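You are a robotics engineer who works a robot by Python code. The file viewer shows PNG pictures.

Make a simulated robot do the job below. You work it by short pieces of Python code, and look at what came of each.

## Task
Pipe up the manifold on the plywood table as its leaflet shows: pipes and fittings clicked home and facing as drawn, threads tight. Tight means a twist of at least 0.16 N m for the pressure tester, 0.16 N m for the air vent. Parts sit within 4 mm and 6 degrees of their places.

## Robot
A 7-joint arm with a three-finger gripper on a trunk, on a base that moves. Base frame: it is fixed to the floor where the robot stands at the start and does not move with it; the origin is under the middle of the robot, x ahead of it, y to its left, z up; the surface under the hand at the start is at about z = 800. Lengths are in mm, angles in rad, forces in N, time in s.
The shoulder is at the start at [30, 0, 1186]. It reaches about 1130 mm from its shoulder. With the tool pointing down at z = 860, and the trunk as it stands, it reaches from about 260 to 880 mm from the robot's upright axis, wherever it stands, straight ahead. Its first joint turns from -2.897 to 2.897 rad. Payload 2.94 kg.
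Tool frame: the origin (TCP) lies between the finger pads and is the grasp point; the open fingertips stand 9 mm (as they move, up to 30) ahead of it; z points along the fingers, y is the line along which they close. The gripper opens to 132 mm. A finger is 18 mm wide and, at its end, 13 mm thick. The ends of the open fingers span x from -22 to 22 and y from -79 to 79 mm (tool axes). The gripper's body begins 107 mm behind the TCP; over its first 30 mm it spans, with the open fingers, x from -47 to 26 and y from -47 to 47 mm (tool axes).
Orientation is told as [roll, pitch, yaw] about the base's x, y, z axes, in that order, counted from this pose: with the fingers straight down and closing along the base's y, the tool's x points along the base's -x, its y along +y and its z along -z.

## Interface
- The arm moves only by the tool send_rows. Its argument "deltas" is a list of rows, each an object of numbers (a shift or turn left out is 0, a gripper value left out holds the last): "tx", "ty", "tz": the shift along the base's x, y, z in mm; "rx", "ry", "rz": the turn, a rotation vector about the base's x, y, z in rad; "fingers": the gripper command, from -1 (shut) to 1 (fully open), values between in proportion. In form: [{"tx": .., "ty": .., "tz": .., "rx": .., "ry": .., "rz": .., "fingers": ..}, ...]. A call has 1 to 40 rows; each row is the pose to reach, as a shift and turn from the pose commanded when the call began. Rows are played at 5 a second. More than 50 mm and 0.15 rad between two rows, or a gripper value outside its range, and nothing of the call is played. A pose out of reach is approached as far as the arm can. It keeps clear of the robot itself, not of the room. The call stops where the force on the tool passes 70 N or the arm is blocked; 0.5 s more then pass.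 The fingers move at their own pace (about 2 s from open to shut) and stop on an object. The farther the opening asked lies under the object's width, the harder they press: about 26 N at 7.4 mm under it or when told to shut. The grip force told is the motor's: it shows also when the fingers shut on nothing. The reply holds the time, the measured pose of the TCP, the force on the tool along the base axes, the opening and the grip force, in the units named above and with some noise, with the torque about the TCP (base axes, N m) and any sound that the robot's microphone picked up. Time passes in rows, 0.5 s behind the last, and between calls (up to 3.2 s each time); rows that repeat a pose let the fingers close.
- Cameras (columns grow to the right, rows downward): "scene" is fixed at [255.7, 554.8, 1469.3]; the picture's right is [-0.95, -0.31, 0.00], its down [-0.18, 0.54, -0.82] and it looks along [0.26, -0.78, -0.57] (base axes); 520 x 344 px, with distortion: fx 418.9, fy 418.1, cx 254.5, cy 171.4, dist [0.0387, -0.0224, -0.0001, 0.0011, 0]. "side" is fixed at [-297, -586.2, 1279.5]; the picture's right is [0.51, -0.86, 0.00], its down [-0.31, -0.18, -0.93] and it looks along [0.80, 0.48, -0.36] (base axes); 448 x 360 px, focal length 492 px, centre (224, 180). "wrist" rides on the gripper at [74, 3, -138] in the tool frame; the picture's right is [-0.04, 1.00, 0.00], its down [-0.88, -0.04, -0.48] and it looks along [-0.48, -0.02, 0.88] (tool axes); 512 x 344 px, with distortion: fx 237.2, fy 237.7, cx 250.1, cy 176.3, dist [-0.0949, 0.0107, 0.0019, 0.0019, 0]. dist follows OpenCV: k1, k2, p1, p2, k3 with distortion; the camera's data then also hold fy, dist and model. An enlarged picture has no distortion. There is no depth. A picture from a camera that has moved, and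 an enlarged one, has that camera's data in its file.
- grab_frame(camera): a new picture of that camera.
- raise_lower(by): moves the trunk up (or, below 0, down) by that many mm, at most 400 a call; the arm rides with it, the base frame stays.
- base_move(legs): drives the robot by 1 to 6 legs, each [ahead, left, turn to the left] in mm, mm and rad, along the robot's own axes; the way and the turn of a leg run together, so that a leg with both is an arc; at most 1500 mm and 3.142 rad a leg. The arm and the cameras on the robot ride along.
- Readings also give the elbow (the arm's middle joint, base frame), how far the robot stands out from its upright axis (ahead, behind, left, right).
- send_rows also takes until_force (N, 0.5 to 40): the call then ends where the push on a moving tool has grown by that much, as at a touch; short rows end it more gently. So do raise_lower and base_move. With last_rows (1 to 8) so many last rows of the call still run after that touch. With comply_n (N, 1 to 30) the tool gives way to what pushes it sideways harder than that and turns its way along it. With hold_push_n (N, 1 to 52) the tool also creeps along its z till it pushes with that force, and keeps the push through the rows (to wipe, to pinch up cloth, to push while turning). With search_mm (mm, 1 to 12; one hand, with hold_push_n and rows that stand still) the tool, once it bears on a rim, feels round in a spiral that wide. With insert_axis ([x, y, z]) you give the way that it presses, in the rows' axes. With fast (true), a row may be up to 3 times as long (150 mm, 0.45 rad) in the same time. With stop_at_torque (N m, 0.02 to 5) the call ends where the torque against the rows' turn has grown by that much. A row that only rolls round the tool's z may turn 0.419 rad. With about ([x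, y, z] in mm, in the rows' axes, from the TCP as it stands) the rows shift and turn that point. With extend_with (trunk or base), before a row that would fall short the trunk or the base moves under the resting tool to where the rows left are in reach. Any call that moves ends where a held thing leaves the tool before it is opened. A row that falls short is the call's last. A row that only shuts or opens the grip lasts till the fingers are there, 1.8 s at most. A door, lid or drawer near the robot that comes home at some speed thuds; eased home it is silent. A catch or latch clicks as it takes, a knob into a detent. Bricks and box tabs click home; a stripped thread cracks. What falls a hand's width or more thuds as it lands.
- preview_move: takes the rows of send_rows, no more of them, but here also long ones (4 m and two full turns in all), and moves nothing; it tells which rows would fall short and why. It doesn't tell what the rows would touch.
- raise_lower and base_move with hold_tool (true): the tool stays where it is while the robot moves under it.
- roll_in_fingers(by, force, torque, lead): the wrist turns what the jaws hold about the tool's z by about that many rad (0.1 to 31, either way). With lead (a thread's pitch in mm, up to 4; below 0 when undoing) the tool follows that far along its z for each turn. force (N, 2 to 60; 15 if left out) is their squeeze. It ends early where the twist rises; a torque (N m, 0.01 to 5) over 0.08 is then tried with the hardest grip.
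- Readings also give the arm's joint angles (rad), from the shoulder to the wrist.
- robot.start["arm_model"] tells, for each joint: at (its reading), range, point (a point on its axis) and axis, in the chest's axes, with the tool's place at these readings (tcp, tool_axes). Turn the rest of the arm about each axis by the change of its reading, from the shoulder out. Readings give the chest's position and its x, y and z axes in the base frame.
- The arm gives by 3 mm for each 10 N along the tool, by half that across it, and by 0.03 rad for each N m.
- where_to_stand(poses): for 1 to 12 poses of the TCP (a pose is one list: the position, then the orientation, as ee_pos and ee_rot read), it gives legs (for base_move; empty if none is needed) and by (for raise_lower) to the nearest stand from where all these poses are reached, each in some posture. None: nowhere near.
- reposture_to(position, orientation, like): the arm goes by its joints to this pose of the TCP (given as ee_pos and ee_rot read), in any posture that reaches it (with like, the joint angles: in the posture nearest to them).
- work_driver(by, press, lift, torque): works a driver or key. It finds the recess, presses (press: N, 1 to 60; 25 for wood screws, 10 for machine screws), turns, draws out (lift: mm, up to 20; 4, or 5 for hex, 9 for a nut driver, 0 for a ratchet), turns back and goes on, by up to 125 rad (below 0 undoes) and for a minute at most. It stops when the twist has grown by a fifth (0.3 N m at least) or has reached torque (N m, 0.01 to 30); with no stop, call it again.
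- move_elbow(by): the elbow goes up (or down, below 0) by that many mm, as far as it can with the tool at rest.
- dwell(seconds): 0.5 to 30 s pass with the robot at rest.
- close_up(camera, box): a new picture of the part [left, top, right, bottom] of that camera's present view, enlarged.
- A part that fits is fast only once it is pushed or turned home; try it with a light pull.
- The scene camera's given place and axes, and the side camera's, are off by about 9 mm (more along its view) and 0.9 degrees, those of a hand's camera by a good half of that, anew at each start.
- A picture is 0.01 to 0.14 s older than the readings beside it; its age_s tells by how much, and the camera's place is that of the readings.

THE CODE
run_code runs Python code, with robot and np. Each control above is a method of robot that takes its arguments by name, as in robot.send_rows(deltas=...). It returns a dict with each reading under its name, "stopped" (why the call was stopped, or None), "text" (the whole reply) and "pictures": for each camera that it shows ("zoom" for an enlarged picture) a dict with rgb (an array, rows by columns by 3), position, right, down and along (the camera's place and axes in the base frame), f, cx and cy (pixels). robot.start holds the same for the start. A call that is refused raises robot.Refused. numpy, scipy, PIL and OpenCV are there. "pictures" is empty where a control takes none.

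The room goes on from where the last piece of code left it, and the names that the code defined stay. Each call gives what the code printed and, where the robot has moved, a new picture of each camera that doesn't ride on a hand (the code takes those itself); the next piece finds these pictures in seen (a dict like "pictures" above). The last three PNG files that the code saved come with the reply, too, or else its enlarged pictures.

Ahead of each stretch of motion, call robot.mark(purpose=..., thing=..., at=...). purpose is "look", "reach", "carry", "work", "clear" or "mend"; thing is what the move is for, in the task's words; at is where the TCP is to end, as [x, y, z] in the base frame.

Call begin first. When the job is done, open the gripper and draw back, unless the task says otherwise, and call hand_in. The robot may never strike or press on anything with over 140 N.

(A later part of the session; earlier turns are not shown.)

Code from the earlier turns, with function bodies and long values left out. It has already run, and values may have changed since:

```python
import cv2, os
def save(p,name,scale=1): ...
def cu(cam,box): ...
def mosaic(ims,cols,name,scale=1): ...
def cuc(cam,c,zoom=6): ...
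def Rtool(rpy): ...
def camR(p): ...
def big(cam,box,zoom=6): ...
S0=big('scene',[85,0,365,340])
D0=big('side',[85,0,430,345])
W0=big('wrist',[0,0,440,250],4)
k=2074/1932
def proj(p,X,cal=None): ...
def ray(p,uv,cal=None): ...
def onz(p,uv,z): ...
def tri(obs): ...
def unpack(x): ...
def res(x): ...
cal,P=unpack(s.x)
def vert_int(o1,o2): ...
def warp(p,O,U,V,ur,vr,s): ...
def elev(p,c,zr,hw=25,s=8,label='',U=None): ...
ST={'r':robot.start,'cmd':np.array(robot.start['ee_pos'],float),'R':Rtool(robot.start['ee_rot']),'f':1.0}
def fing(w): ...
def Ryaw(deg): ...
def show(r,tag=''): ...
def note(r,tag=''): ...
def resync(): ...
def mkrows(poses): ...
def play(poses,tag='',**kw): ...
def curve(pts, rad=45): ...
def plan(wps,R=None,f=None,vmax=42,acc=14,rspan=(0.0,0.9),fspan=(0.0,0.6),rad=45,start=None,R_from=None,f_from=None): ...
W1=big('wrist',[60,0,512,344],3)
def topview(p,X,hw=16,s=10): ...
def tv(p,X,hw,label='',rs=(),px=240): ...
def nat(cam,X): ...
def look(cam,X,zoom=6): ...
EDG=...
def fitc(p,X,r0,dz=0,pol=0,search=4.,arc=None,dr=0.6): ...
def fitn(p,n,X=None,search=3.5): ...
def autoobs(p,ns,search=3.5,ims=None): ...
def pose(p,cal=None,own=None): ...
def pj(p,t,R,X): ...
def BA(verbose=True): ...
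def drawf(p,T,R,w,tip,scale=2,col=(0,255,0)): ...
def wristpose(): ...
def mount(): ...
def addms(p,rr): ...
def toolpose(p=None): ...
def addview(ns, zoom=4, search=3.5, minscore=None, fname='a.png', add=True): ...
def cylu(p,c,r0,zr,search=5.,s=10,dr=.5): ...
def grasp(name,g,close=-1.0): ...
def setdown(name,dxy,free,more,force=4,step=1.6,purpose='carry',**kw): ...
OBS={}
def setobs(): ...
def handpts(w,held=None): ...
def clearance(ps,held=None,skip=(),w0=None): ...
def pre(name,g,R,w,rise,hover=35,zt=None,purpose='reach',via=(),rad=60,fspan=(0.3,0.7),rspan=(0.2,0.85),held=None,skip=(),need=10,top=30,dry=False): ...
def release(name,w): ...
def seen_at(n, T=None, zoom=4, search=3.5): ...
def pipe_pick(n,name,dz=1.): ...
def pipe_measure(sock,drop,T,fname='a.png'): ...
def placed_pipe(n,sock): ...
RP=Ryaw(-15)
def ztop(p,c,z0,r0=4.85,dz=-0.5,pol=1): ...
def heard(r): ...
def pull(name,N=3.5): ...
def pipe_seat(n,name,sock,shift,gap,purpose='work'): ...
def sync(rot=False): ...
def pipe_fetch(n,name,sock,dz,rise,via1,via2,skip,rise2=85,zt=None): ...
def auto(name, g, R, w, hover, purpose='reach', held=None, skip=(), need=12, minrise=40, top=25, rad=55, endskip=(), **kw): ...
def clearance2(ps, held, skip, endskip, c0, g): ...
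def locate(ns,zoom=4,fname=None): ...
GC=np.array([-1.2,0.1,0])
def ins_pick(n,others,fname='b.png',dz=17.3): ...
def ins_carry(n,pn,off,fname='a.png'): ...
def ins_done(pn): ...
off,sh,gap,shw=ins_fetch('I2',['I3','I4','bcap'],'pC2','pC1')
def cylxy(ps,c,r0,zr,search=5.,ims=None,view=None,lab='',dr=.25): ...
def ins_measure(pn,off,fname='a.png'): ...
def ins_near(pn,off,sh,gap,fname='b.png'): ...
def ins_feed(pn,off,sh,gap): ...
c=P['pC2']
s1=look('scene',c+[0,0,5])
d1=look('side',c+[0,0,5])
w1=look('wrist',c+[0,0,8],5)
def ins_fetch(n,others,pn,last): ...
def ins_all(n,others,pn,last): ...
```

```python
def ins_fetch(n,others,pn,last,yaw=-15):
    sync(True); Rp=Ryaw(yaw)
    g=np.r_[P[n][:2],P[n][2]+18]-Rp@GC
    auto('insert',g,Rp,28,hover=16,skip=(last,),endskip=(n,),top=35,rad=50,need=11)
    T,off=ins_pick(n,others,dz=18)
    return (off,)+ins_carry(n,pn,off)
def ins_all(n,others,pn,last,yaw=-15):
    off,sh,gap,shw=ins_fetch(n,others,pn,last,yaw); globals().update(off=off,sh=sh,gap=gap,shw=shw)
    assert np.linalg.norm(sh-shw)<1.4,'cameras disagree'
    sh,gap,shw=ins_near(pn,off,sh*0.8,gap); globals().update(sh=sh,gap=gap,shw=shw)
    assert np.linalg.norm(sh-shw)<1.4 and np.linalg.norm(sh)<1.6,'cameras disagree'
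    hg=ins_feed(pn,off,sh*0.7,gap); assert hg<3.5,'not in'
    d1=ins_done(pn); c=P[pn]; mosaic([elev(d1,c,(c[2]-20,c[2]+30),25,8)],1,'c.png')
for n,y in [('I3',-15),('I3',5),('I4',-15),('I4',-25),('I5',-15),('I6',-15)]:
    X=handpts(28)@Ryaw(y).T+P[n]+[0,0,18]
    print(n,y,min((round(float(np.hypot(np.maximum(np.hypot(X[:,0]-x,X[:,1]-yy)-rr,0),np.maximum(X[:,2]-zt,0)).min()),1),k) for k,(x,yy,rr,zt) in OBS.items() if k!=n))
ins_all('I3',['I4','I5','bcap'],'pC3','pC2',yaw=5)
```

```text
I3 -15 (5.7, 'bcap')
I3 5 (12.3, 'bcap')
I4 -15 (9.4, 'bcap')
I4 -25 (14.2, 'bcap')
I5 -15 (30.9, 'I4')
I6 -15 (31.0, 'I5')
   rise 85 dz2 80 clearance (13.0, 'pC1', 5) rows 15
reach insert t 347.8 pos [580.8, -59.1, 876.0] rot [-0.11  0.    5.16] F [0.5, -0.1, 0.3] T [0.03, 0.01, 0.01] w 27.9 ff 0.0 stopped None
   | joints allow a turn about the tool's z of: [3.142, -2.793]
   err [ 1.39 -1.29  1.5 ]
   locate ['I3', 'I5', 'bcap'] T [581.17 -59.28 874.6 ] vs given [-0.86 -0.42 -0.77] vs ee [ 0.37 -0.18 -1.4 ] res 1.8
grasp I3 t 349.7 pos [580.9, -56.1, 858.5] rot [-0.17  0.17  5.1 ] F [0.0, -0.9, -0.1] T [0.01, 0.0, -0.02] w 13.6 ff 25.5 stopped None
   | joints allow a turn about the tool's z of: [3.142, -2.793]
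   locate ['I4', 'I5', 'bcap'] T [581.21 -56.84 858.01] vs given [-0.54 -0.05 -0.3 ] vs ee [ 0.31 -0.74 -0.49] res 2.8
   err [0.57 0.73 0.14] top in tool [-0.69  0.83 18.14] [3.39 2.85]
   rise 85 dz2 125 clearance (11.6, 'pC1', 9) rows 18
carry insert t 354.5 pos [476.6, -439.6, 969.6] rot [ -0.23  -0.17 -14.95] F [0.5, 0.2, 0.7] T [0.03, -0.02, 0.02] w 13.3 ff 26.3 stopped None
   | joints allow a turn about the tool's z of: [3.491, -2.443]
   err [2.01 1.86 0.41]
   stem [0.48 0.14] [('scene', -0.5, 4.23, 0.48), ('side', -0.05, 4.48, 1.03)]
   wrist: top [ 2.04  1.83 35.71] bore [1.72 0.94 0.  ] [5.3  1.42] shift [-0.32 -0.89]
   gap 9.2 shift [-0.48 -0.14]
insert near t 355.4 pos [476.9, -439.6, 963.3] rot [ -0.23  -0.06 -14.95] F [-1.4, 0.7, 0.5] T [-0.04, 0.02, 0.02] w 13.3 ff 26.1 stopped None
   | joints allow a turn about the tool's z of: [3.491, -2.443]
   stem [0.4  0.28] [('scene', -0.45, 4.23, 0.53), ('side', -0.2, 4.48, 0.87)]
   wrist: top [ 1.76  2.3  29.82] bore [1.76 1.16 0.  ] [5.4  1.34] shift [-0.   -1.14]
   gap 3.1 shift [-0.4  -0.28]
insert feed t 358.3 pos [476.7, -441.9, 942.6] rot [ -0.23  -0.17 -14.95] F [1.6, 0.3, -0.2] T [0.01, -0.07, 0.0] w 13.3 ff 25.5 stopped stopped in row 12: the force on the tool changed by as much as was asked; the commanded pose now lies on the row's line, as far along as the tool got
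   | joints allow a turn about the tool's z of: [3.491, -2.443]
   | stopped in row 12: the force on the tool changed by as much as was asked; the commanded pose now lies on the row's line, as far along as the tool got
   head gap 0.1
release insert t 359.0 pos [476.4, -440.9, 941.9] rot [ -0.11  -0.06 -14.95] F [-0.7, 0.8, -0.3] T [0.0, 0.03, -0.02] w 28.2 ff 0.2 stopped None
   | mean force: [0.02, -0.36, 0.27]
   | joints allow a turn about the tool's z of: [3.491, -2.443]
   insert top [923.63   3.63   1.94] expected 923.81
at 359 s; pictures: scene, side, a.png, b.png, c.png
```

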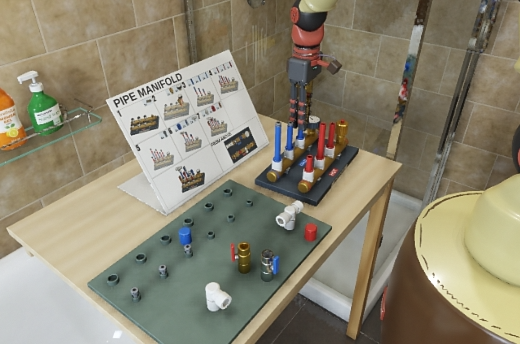

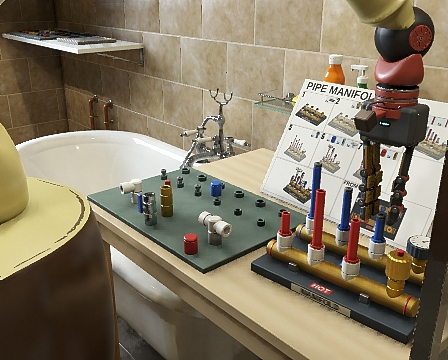

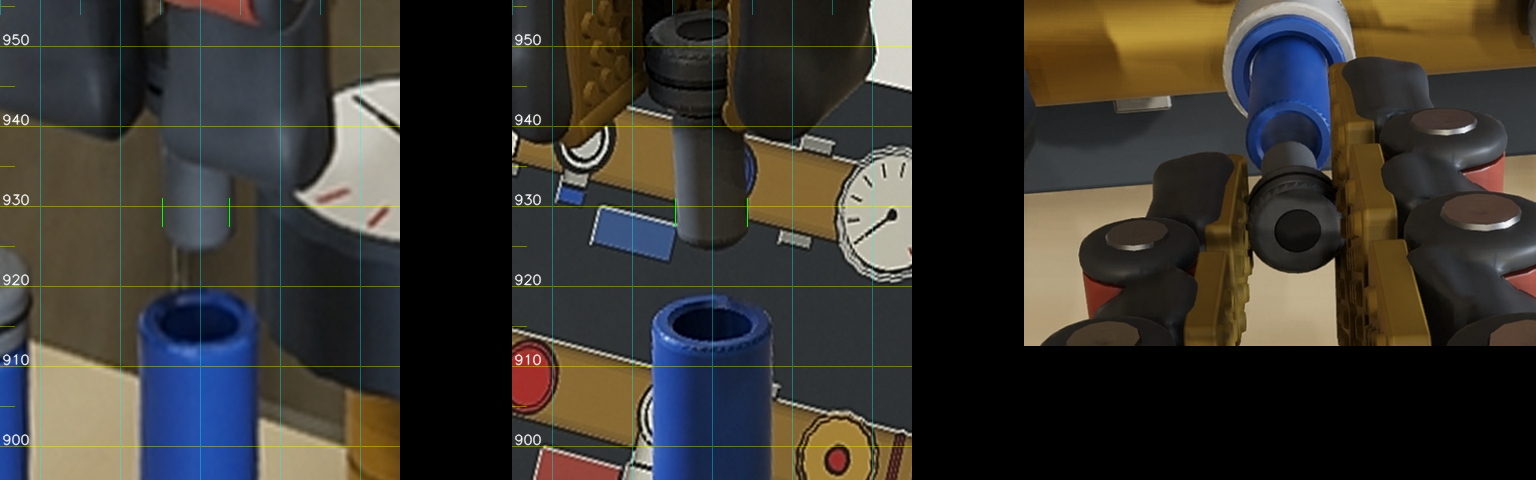

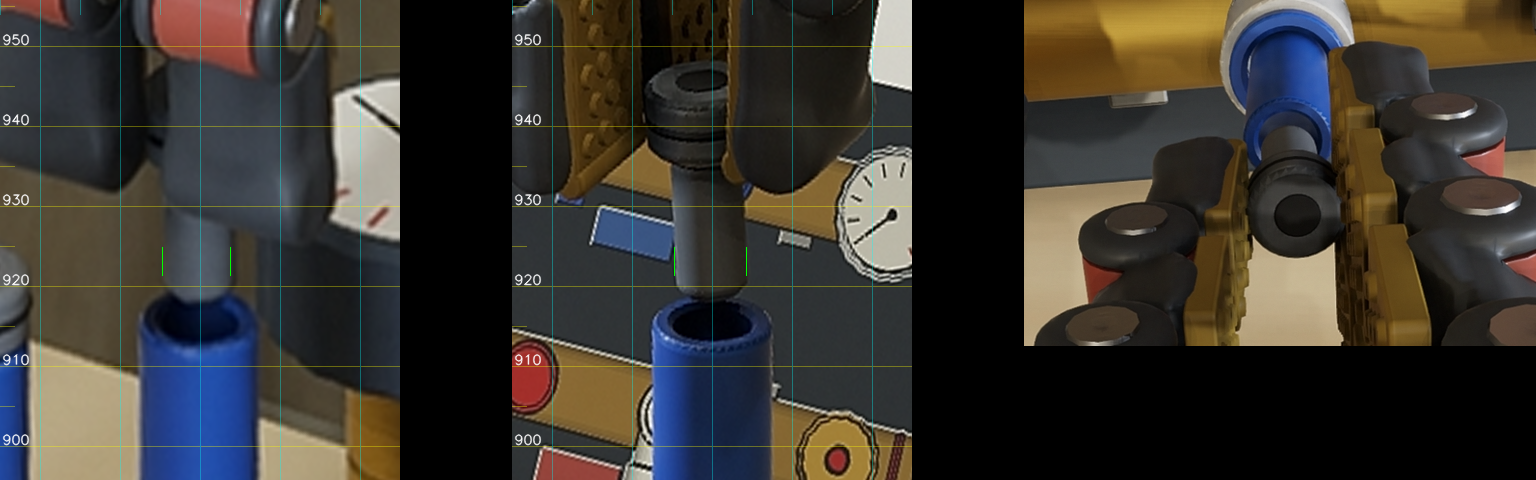

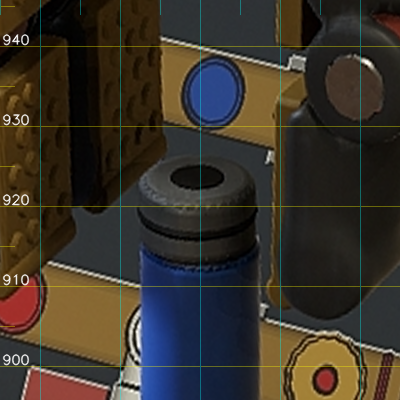

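```python
_locate=locate
def locate(ns,zoom=4,fname=None):
    try: return _locate(ns,zoom,fname)
    except Exception as e:
        print('   no fix',type(e).__name__); T,TR=toolpose(); return T,TR,np.zeros(6)
def ins_fetch(n,others,pn,last,yaw=-15):
    sync(True); Rp=Ryaw(yaw)
    g=np.r_[P[n][:2],P[n][2]+17.3]-Rp@GC
    auto('insert',g,Rp,28,hover=16,skip=(last,),endskip=(n,),top=35,rad=50,need=11)
    T,off=ins_pick(n,others,dz=17.3)
    return (off,)+ins_carry(n,pn,off)
ins_all('I4',['I5','I6'],'pH3','pC3',yaw=-25)
```

```text
rise 145 dz2 35 clearance (12.5, 'pC1', 8) rows 19
reach insert t 364.0 pos [600.8, 9.1, 874.6] rot [ -0.06   0.   -24.92] F [-0.1, 0.9, 0.3] T [0.02, -0.04, 0.05] w 28.2 ff 0.0 stopped None
   | joints allow a turn about the tool's z of: [2.443, -3.316]
   err [-0.24 -1.16 -0.42]
   locate ['I4', 'I5', 'I6'] T [601.48   8.29 872.37] vs given [-0.66 -0.21 -0.37] vs ee [ 0.68 -0.81 -2.23] res 0.4
grasp I4 t 366.0 pos [602.4, 10.4, 858.2] rot [ -0.11   0.06 -24.92] F [0.1, -0.1, 0.3] T [0.01, 0.01, -0.01] w 13.6 ff 25.4 stopped None
   | joints allow a turn about the tool's z of: [2.443, -3.316]
   locate ['I5', 'I6'] T [602.68   9.54 857.29] vs given [-0.29 -1.64 -0.77] vs ee [ 0.28 -0.86 -0.91] res 0.2
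   err [ 0.31 -0.12  0.13] top in tool [-1.    0.72 17.43] [3.41 2.71]
   rise 70 dz2 50 clearance (12.3, 'pH2', 12) rows 17
carry insert t 370.3 pos [389.1, -420.8, 998.8] rot [ -0.23   0.   -15.01] F [-0.3, -0.2, 1.1] T [-0.04, 0.0, 0.02] w 13.6 ff 26.2 stopped None
   | joints allow a turn about the tool's z of: [3.491, -2.269]
   err [1.5  3.16 0.08]
   stem [-0.05  1.12] [('scene', -0.1, 4.48, 0.67), ('side', -1.1, 4.48, 0.86)]
   wrist: top [ 1.53  3.11 35.38] bore [1.36 1.74 0.  ] [5.3  1.77] shift [-0.17 -1.37]
   gap 9.0 shift [ 0.05 -1.12]
insert near t 371.2 pos [388.4, -421.4, 992.9] rot [ -0.11   0.   -15.01] F [-0.2, 0.3, 0.3] T [0.02, -0.03, 0.04] w 13.6 ff 24.9 stopped None
   | joints allow a turn about the tool's z of: [3.491, -2.269]
   stem [-0.02 -0.62] [('scene', 0.1, 4.43, 0.78), ('side', 0.6, 4.53, 1.01)]
   wrist: top [ 1.73 -0.9  30.18] bore [ 1.56 -0.46  0.  ] [5.22 1.73] shift [-0.17  0.44]
   gap 3.4 shift [0.02 0.62]
insert feed t 373.9 pos [387.5, -422.0, 970.8] rot [  0.    -0.06 -15.01] F [0.2, 0.6, -0.6] T [0.02, -0.1, 0.03] w 13.6 ff 25.9 stopped stopped in row 11: the force on the tool changed by as much as was asked; the commanded pose now lies on the row's line, as far along as the tool got
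   | joints allow a turn about the tool's z of: [3.491, -2.269]
   | stopped in row 11: the force on the tool changed by as much as was asked; the commanded pose now lies on the row's line, as far along as the tool got
   head gap -0.7
release insert t 374.9 pos [388.6, -420.2, 971.9] rot [  0.     0.   -15.01] F [0.4, 0.7, 0.2] T [-0.01, 0.04, 0.0] w 28.6 ff 0.1 stopped None
   | mean force: [0.85, 0.4, 0.27]
   | joints allow a turn about the tool's z of: [3.491, -2.269]
   insert top [953.67   3.65   1.88] expected 953.82
at 375 s; pictures: scene, side, a.png, b.png, c.png
```

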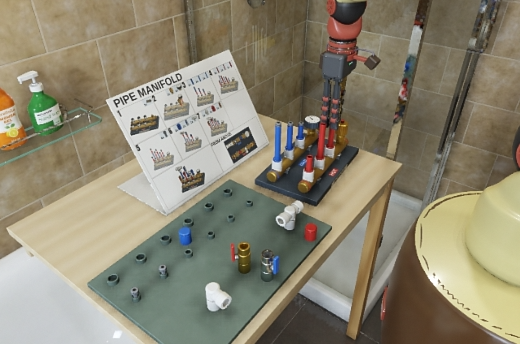

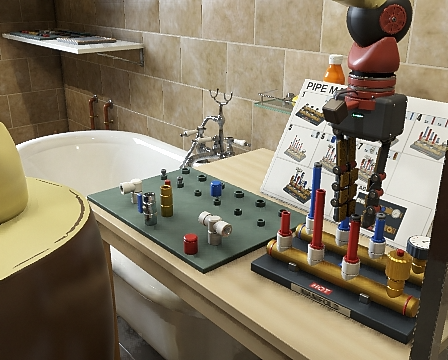

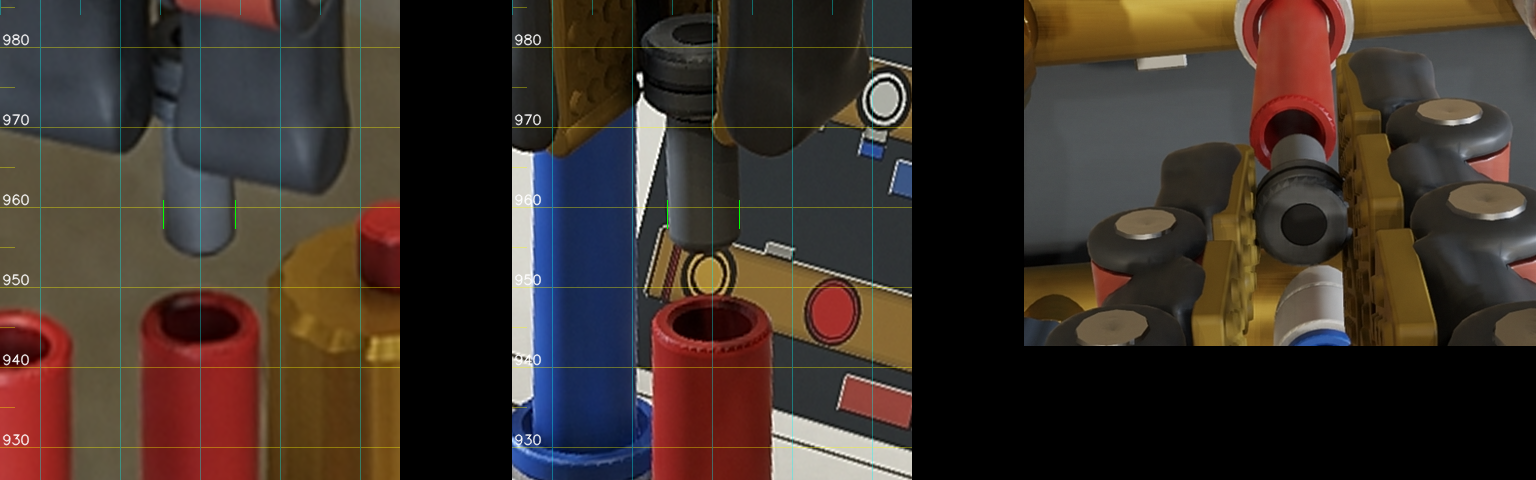

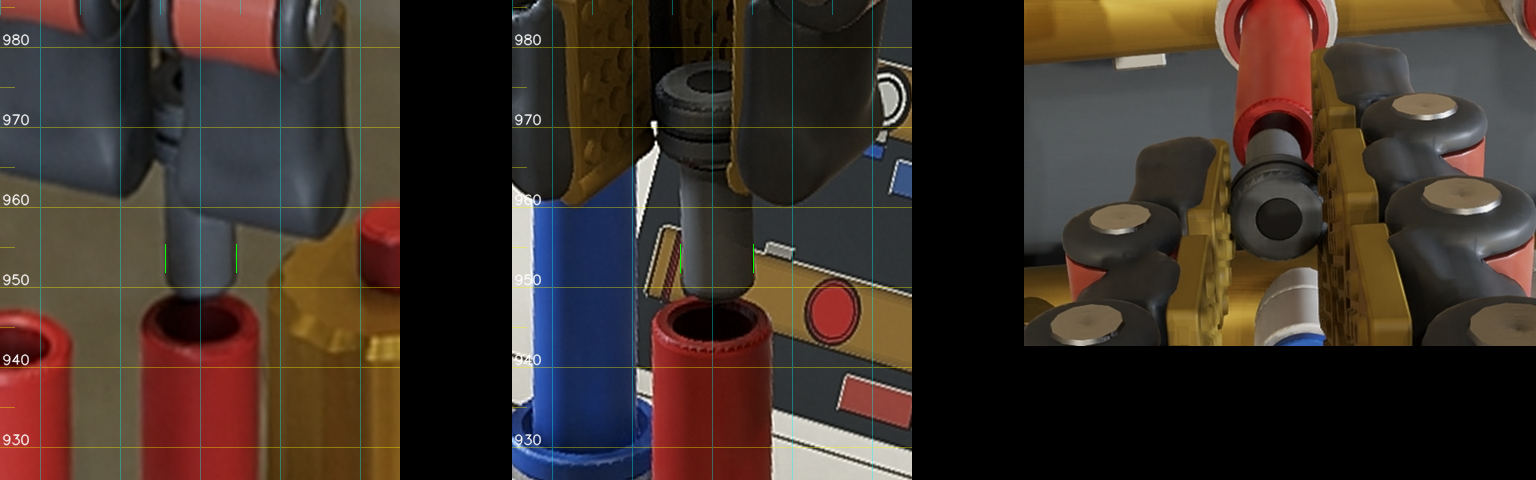

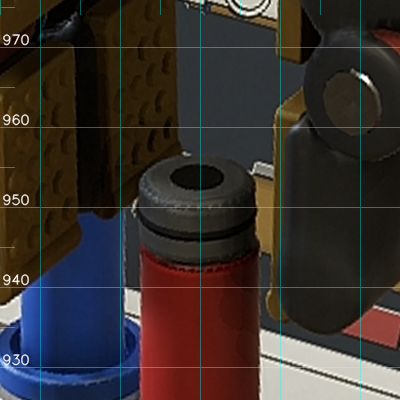

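```python
def ins_all(n,others,pn,last,yaw=-15):
    off,sh,gap,shw=ins_fetch(n,others,pn,last,yaw); globals().update(off=off,sh=sh,gap=gap,shw=shw)
    assert np.linalg.norm(sh-shw)<1.4,'cameras disagree'
    sh,gap,shw=ins_near(pn,off,sh*np.array([.8,.6]),gap); globals().update(sh=sh,gap=gap,shw=shw)
    assert np.linalg.norm(sh-shw)<1.4 and np.linalg.norm(sh)<1.6,'cameras disagree'
    hg=ins_feed(pn,off,sh*0.7,gap); assert hg<3.5,'not in'
    d1=ins_done(pn); c=P[pn]; mosaic([elev(d1,c,(c[2]-20,c[2]+30),25,8)],1,'c.png')
ins_all('I5',['I6','bcap'],'pH2','pH3')
```

```text
rise 70 dz2 35 clearance (14.0, 'pH2', 4) rows 18
reach insert t 379.6 pos [622.4, 75.9, 875.0] rot [ -0.11  -0.06 -15.01] F [-0.3, -0.7, 0.1] T [-0.05, 0.0, 0.0] w 28.6 ff 0.1 stopped None
   | joints allow a turn about the tool's z of: [2.618, -3.316]
   err [-2.21 -0.51  1.59]
   locate ['I5', 'I6', 'bcap'] T [621.85  75.18 874.46] vs given [ 0.05 -0.34 -0.25] vs ee [-0.55 -0.72 -0.54] res 0.7
grasp I5 t 381.5 pos [623.9, 77.1, 858.5] rot [ -0.17   0.06 -15.13] F [-0.1, 0.0, 0.5] T [0.0, 0.0, -0.03] w 13.8 ff 25.7 stopped None
   | joints allow a turn about the tool's z of: [2.618, -3.316]
   locate ['I6', 'bcap'] T [624.26  76.06 857.02] vs given [-0.25 -0.39 -0.47] vs ee [ 0.36 -1.04 -1.48] res 0.4
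   err [ 0.25  0.03 -0.1 ] top in tool [-1.3   0.37 17.2 ] [3.39 2.8 ]
   rise 55 dz2 35 clearance (19.8, 'I5', 1) rows 17
carry insert t 386.0 pos [402.6, -357.8, 1027.9] rot [ -0.11   0.06 -15.13] F [0.5, -1.2, 0.3] T [-0.02, 0.0, 0.0] w 13.8 ff 25.4 stopped None
   | joints allow a turn about the tool's z of: [3.491, -2.443]
   err [ 1.72  0.23 -0.9 ]
   stem [ 1.5  -0.19] [('scene', -1.45, 4.48, 0.65), ('side', 0.65, 4.48, 1.59)]
   wrist: top [ 1.67  0.23 34.4 ] bore [0.26 0.64 0.  ] [5.26 2.23] shift [-1.41  0.41]
   gap 8.2 shift [-1.5   0.19]
insert near t 386.9 pos [402.3, -359.2, 1023.0] rot [ -0.11   0.06 -15.13] F [-0.3, 0.0, -0.4] T [0.01, 0.01, 0.02] w 13.8 ff 25.8 stopped None
   | joints allow a turn about the tool's z of: [3.491, -2.443]
   stem [0.85 0.07] [('scene', -0.85, 4.48, 0.68), ('side', 0.2, 4.48, 1.57)]
   wrist: top [ 1.89  0.54 28.85] bore [1.06 0.8  0.  ] [5.26 2.19] shift [-0.83  0.26]
   gap 2.9 shift [-0.85 -0.07]
insert feed t 389.6 pos [402.1, -358.9, 1002.4] rot [ -0.11   0.06 -15.13] F [1.3, 0.3, 1.0] T [-0.03, -0.03, -0.02] w 13.8 ff 25.9 stopped stopped in row 11: the force on the tool changed by as much as was asked; the commanded pose now lies on the row's line, as far along as the tool got
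   | joints allow a turn about the tool's z of: [3.491, -2.443]
   | stopped in row 11: the force on the tool changed by as much as was asked; the commanded pose now lies on the row's line, as far along as the tool got
   head gap 1.1
release insert t 390.6 pos [402.1, -357.9, 1001.6] rot [  0.     0.11 -15.07] F [0.2, -0.4, 0.7] T [0.05, 0.01, 0.03] w 27.7 ff 0.1 stopped None
   | mean force: [0.54, -0.44, -0.09]
   | joints allow a turn about the tool's z of: [3.491, -2.443]
   insert top [983.81   3.59   2.16] expected 983.79
at 391 s; pictures: scene, side, a.png, b.png, c.png
```

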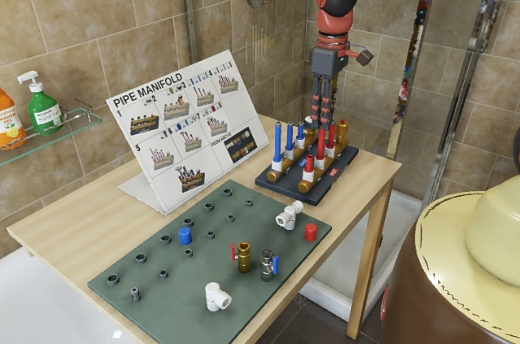

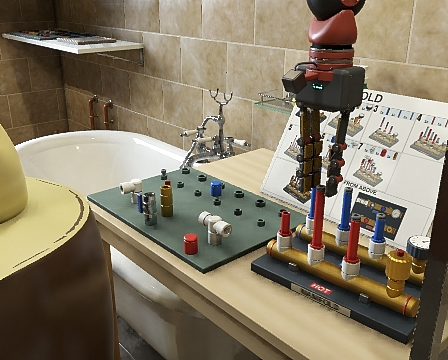

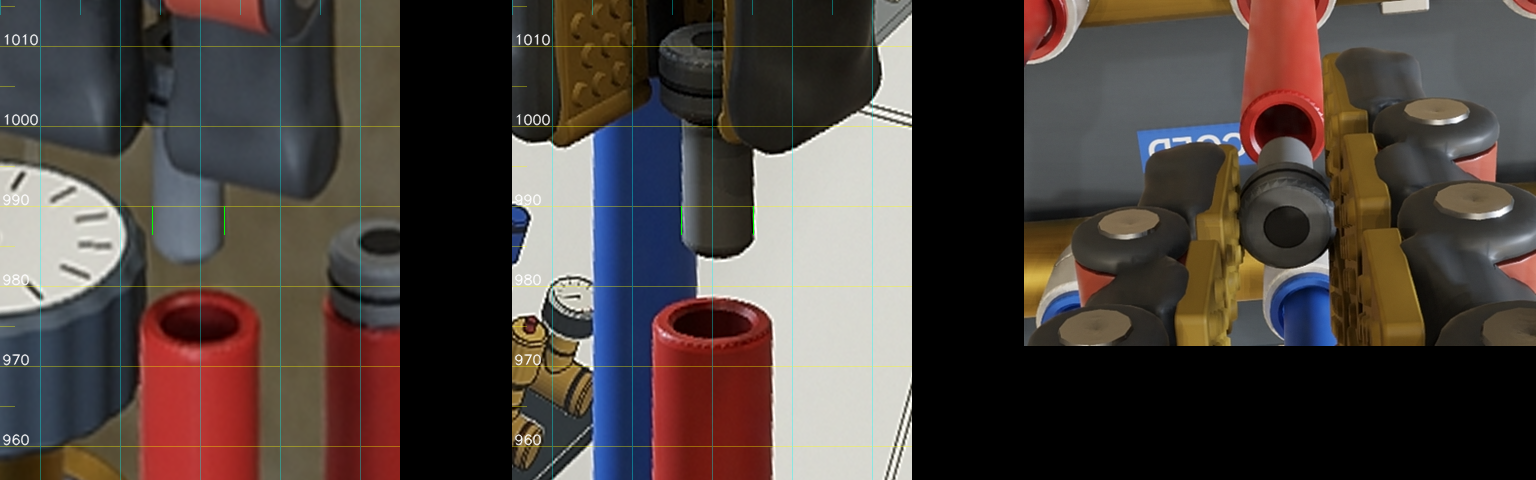

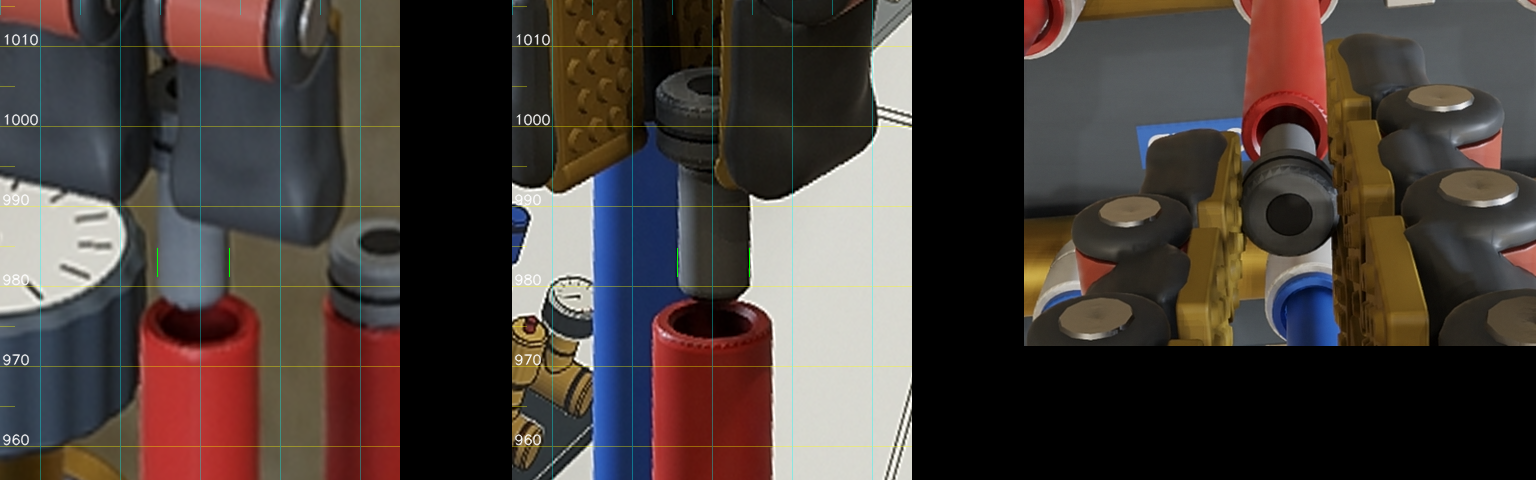

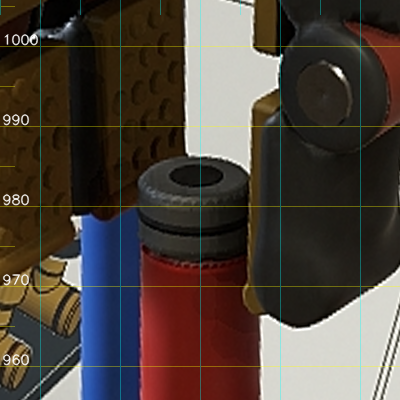

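```python
ins_all('I6',['bcap','elbow'],'pH1','pH2')
```

```text
rise 55 dz2 35 clearance (16.1, 'pH2', 1) rows 18
reach insert t 395.4 pos [645.6, 140.8, 874.3] rot [ -0.06  -0.17 -14.61] F [0.8, -0.2, 0.1] T [0.03, -0.01, 0.01] w 27.7 ff 0.0 stopped None
   | joints allow a turn about the tool's z of: [2.443, -3.491]
   err [ 0.97 -3.26 -1.49]
   locate ['I6', 'bcap'] T [645.93 139.67 871.72] vs given [-0.7   0.25  0.03] vs ee [ 0.33 -1.13 -2.58] res 0.4
grasp I6 t 397.4 pos [645.4, 144.5, 859.4] rot [ -0.23   0.   -15.07] F [0.0, -0.2, -0.2] T [0.02, 0.01, 0.03] w 14.3 ff 26.1 stopped None
   | joints allow a turn about the tool's z of: [2.443, -3.491]
   locate ['bcap'] T [645.67 143.86 857.61] vs given [-1.2  -0.71  0.25] vs ee [ 0.27 -0.64 -1.79] res 0.7
   err [-0.    1.19  0.43] top in tool [-1.85  0.47 17.73] [3.39 2.89]
   rise 55 dz2 35 clearance (13.4, 'I6', 1) rows 17
carry insert t 401.9 pos [416.8, -291.9, 972.0] rot [ -0.11   0.   -15.07] F [-0.4, -0.7, 0.7] T [-0.03, -0.02, 0.0] w 14.3 ff 25.9 stopped None
   | joints allow a turn about the tool's z of: [3.316, -2.618]
   err [0.4  1.94 2.91]
   stem [0.3  0.83] [('scene', -0.45, 4.23, 0.8), ('side', -0.65, 4.43, 1.1)]
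   wrist: top [ 0.49  1.88 38.22] bore [0.74 0.56 0.  ] [5.3  1.72] shift [ 0.25 -1.32]
   gap 11.9 shift [-0.3  -0.83]
insert near t 402.8 pos [416.2, -294.1, 963.5] rot [ -0.11   0.   -15.07] F [0.0, 0.3, 0.1] T [0.03, 0.06, 0.0] w 14.3 ff 26.1 stopped None
   | joints allow a turn about the tool's z of: [3.316, -2.618]
   stem [ 0.02 -0.64] [('scene', 0.1, 4.23, 0.74), ('side', 0.6, 4.48, 1.08)]
   wrist: top [ 0.87  0.92 28.27] bore [0.86 1.5  0.  ] [5.24 1.46] shift [-0.01  0.58]
   gap 2.6 shift [-0.02  0.64]
insert feed t 405.2 pos [415.9, -293.4, 943.2] rot [ -0.11   0.   -15.07] F [0.6, -0.5, 0.8] T [0.01, -0.02, -0.02] w 14.3 ff 26.3 stopped stopped in row 9: the force on the tool changed by as much as was asked; the commanded pose now lies on the row's line, as far along as the tool got
   | joints allow a turn about the tool's z of: [3.316, -2.618]
   | stopped in row 9: the force on the tool changed by as much as was asked; the commanded pose now lies on the row's line, as far along as the tool got
   head gap 0.8
release insert t 406.1 pos [415.0, -292.7, 944.1] rot [ -0.11   0.06 -15.07] F [0.3, -0.2, 0.7] T [0.01, 0.04, -0.05] w 28.0 ff 0.0 stopped None
   | mean force: [0.27, -0.99, -0.21]
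   | joints allow a turn about the tool's z of: [3.316, -2.618]
   insert top [923.82   3.55   2.37] expected 923.76
at 406 s; pictures: scene, side, a.png, b.png, c.png
```

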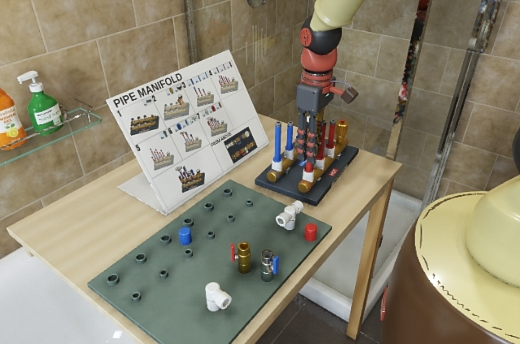

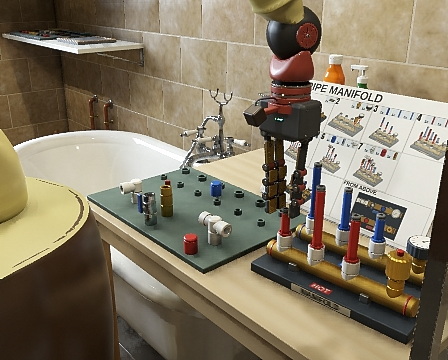

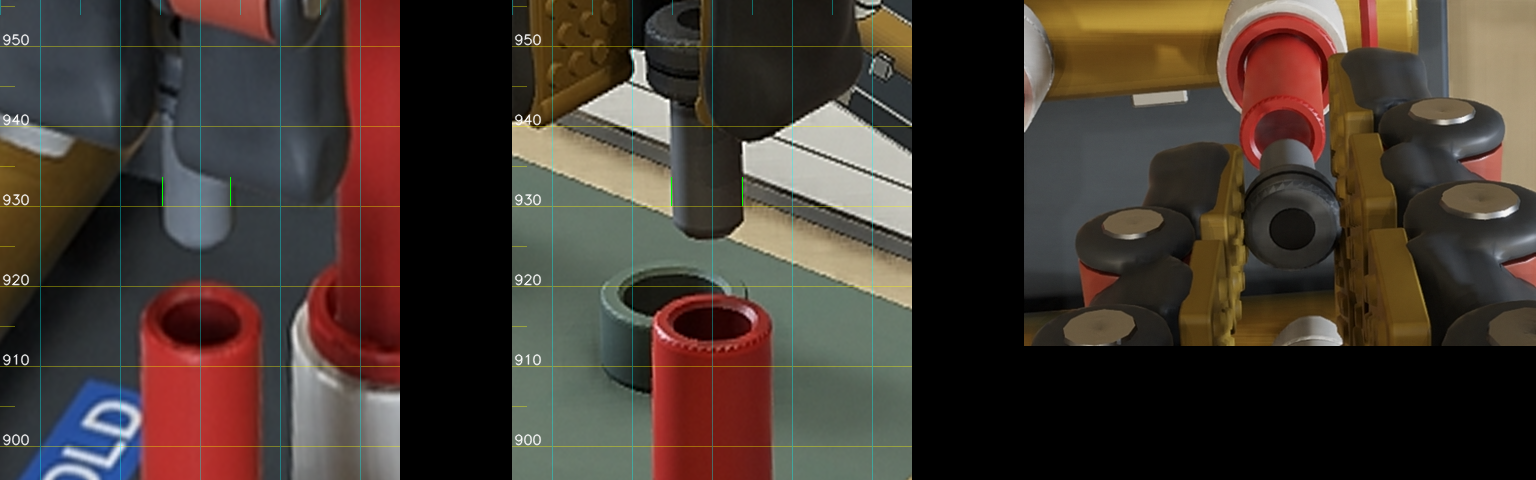

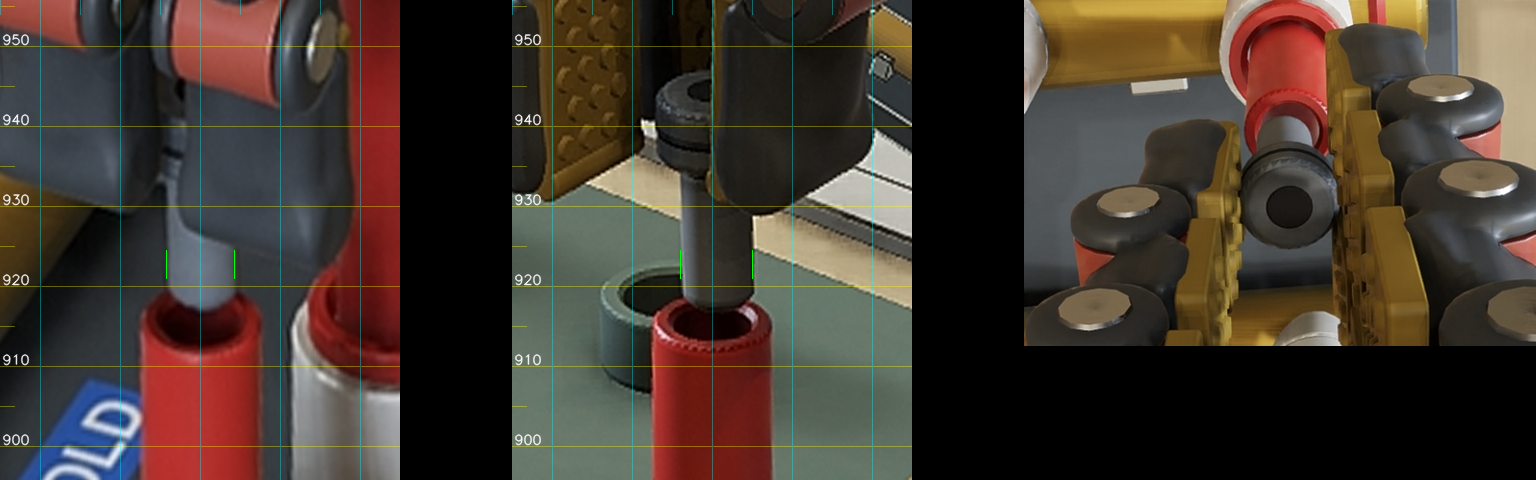

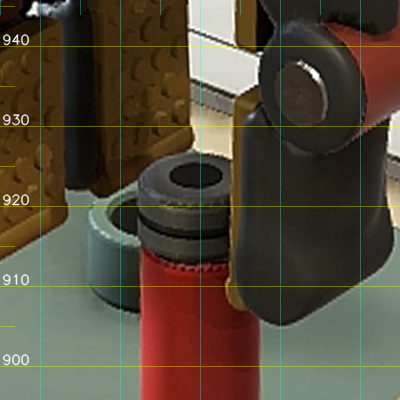

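```python
# leaflet top view, straightened by the base plate's corners
src=np.float32([[1535,1072],[1803,1163],[1728,1345],[1465,1240]])*k
Hm=cv2.getPerspectiveTransform(np.float32(src),np.float32([[60,60],[60+1120,60],[60+1120,60+660],[60,60+660]]))
save(cv2.warpPerspective(D0['rgb'],Hm,(1240,780),flags=cv2.INTER_CUBIC),'a.png')
rail=(P['C1']-P['C3']+P['H1']-P['H3'])[:2]; RAIL=np.degrees(np.arctan2(rail[1],rail[0])); acr=(P['H2']-P['C2'])[:2]; print('rail',RAIL,'front',np.degrees(np.arctan2(acr[1],acr[0])))
def tvg(p,X,hw,label,px=440):
    im=tv(p,X,hw,label,px=px); return im
ims=[]
for p in [W0,W1,S0,D0]:
    ims+=[tvg(p,np.r_[P['tee'][:2],852.],44,'tee'),tvg(p,np.r_[P['elbow'][:2],852.],44,'elbow'),tvg(p,np.r_[P['brass'][:2],882.],33,'brass'),tvg(p,np.r_[P['chrome'][:2],882.],33,'chrome')]
mosaic(ims,4,'b.png')
for n in ['tee','elbow','brass','chrome','rcap','bcap']: print(n,P[n].round(1))
```

```text
rail 77.4182215718372 front 167.27537988313227
tee [ 424.9 -147.5  867.1]
elbow [500.  108.5 867.1]
brass [477.4   6.6 880.2]
chrome [426.5  12.  880.3]
rcap [ 371.1 -127.1  845.9]
bcap [628.3 -26.6 845.8]
at 406 s; pictures: a.png, b.png
```

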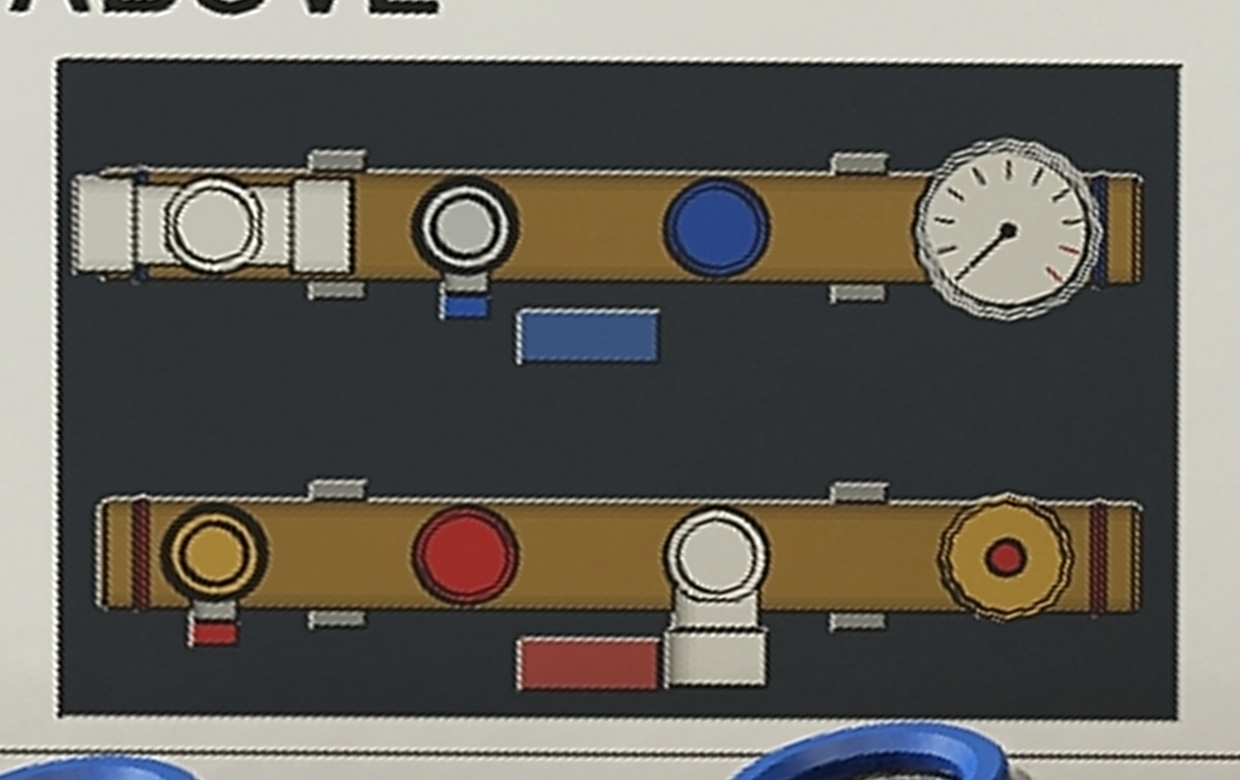

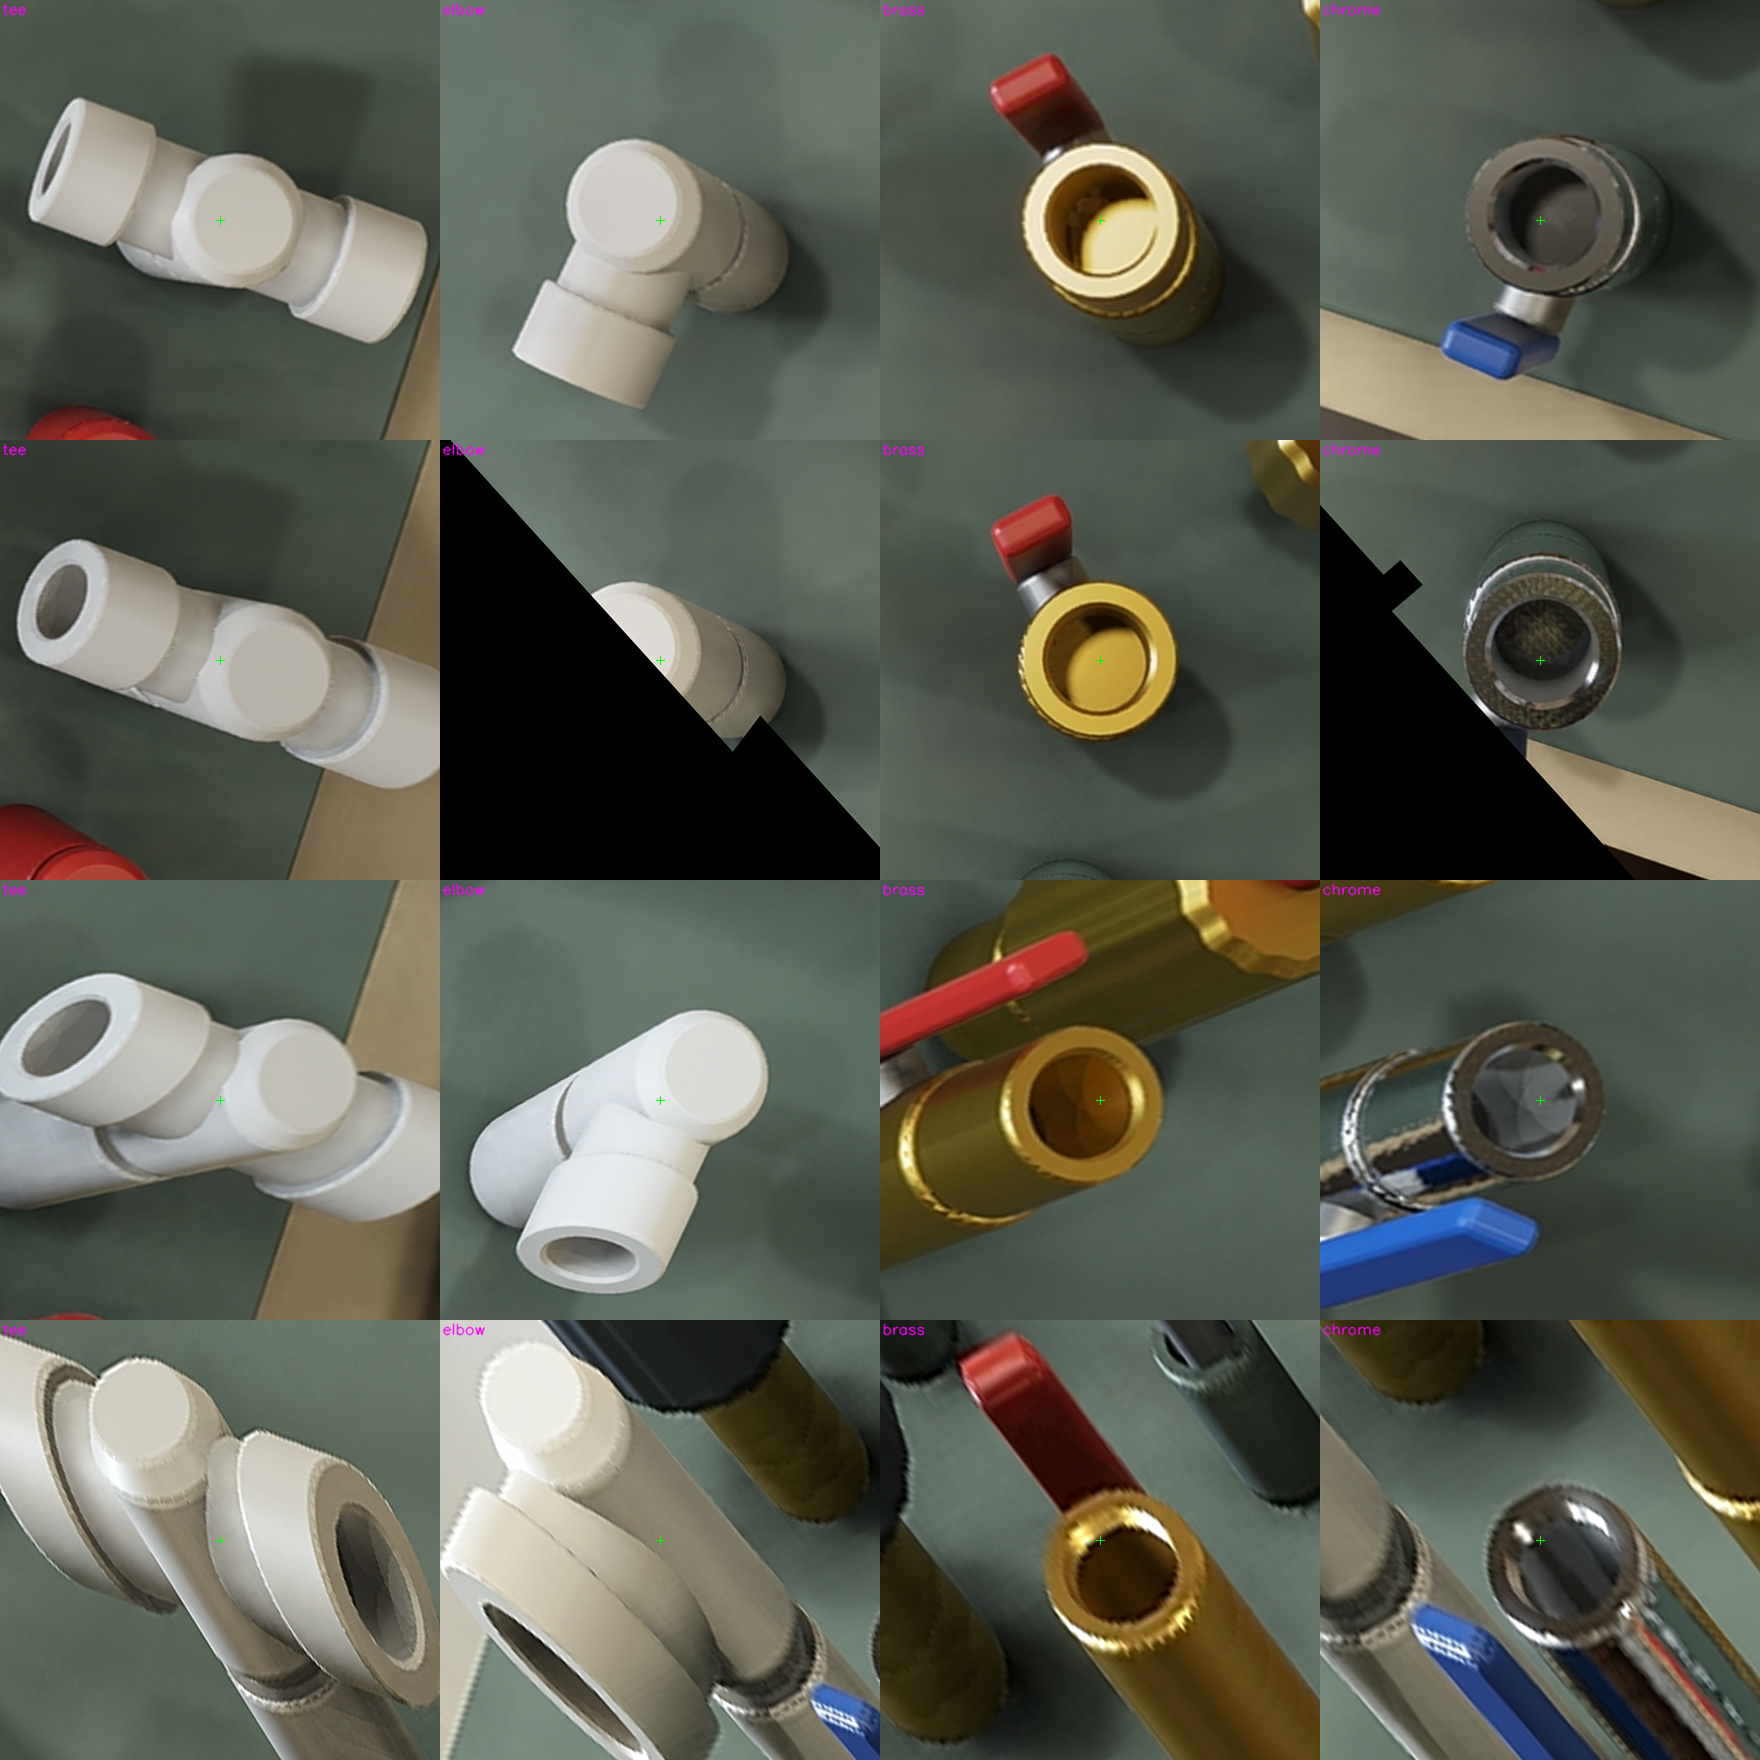

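```python
ZM=813.75
for n in ['Bs','Bm','Bl','Rs','Rm','Rl']: OBS['h'+n]=(*P[n][:2],11.5,825)
EDG['cap']=[(10.8,0,0)]
HT=dict(bcap=32,rcap=32,tee=53.3,elbow=53.3,brass=66.5,chrome=66.5)
def fit_hover(n,name,yaw,ztcp,last,w=42,need=10,**kw):
    sync(True); Rp=Ryaw(yaw); g=np.r_[P[n][:2],ztcp]-Rp@GC
    hover=ZM+HT[n]+26+8-ztcp
    T=auto(name,g,Rp,w,hover=hover,skip=last,endskip=(n,),top=35,rad=50,need=need,**kw)
    X,sc,w1=seen_at(n,zoom=3.5,search=3); return X,w1
def fit_grasp(n,name,X,ztcp,dyaw=0):
    g=np.r_[X[:2],ztcp]-ST['R']@GC
    T,TR=grasp(name,g); assert 22<ST['r']['width']<28
    Tz=(T[2]+ST['r']['ee_pos'][2]-1)/2; OBS.pop(n)
    return Tz-ZM
def fit_measure(pn,drop,fname='a.png',extra=None,r0=13.0):
    c=P[pn]; T,TR=toolpose(); zb=(T[2]+ST['r']['ee_pos'][2]-1.)/2-drop
    s1=look('scene',c+[0,0,25]); d1=look('side',c+[0,0,25]); w1=look('wrist',T+[0,0,-25],3.5)
    ims=[]
    pe,info=cylxy([s1,d1],c,r0,(zb+1,zb+7),search=4,ims=ims,view=(c[2]-10,c[2]+70),dr=.2); print('   fitting',(pe-c[:2]).round(2),info)
    se,info=cylxy([s1,d1],c,7.45,(c[2]-12,c[2]-3),search=1,dr=.15); print('   pipe',(se-c[:2]).round(2),info)
    print('   gap',round(zb-c[2]-8,1),'shift',(c[:2]-pe).round(2),'T-c',(T-c).round(1))
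    mosaic(ims+[w1],3,fname); globals().update(s1=s1,d1=d1,w1=w1); return c[:2]-pe,zb-c[2]-8
def fit_carry(n,name,pn,yaw,drop,rheld=13,need=11,**kw):
    c=P[pn]; Rq=Ryaw(yaw); g=np.r_[c[:2],c[2]+8-24.5+drop]-Rq@np.array([-1.,0.3,0])
    auto(name,g,Rq,None,hover=24.5+9,purpose='carry',held=(rheld,drop),endskip=(pn,),need=need,top=35,rad=45,**kw)
    return fit_measure(pn,drop)
X,w1=fit_hover('bcap','blue cap',-15,853,('pH1',))
drop=fit_grasp('bcap','blue cap',X,853); print(drop)
sh,gap=fit_carry('bcap','blue cap','pC3',-13,drop)
```

```text
rise 40 dz2 35 clearance (11.3, 'pH1', 1) rows 13
reach blue cap t 409.8 pos [627.3, -25.7, 877.9] rot [ -0.06  -0.34 -14.78] F [0.2, 0.2, 0.8] T [0.02, -0.02, -0.02] w 41.1 ff 0.1 stopped None
   | joints allow a turn about the tool's z of: [2.793, -3.142]
   err [ 0.73  1.3  -1.16]
   seen bcap [0.16 0.9  0.  ] [11.2   1.63]
grasp blue cap t 411.7 pos [626.3, -28.7, 852.7] rot [ -0.17  -0.29 -14.84] F [0.2, 0.2, -0.1] T [0.01, -0.04, 0.0] w 26.0 ff 24.7 stopped None
   | joints allow a turn about the tool's z of: [2.793, -3.142]
   T [626.68 -27.4  853.09] err [-0.55 -1.87  0.09]
38.64533684812034
Traceback (most recent call last):
  File "code59", line 30, in <module>
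    sh,gap=fit_carry('bcap','blue cap','pC3',-13,drop)
           ~~~~~~~~~^^^^^^^^^^^^^^^^^^^^^^^^^^^^^^^^^^
  File "code59", line 26, in fit_carry
    auto(name,g,Rq,None,hover=24.5+9,purpose='carry',held=(rheld,drop),endskip=(pn,),need=need,top=35,rad=45,**kw)
    ~~~~^^^^^^^^^^^^^^^^^^^^^^^^^^^^^^^^^^^^^^^^^^^^^^^^^^^^^^^^^^^^^^^^^^^^^^^^^^^^^^^^^^^^^^^^^^^^^^^^^^^^^^^^^^
  File "code41", line 13, in auto
    else: raise Exception('no path')
          ^^^^^^^^^^^^^^^^^^^^^^^^^^
Exception: no path
at 412 s; pictures: scene, side, 766_zoom.png
```

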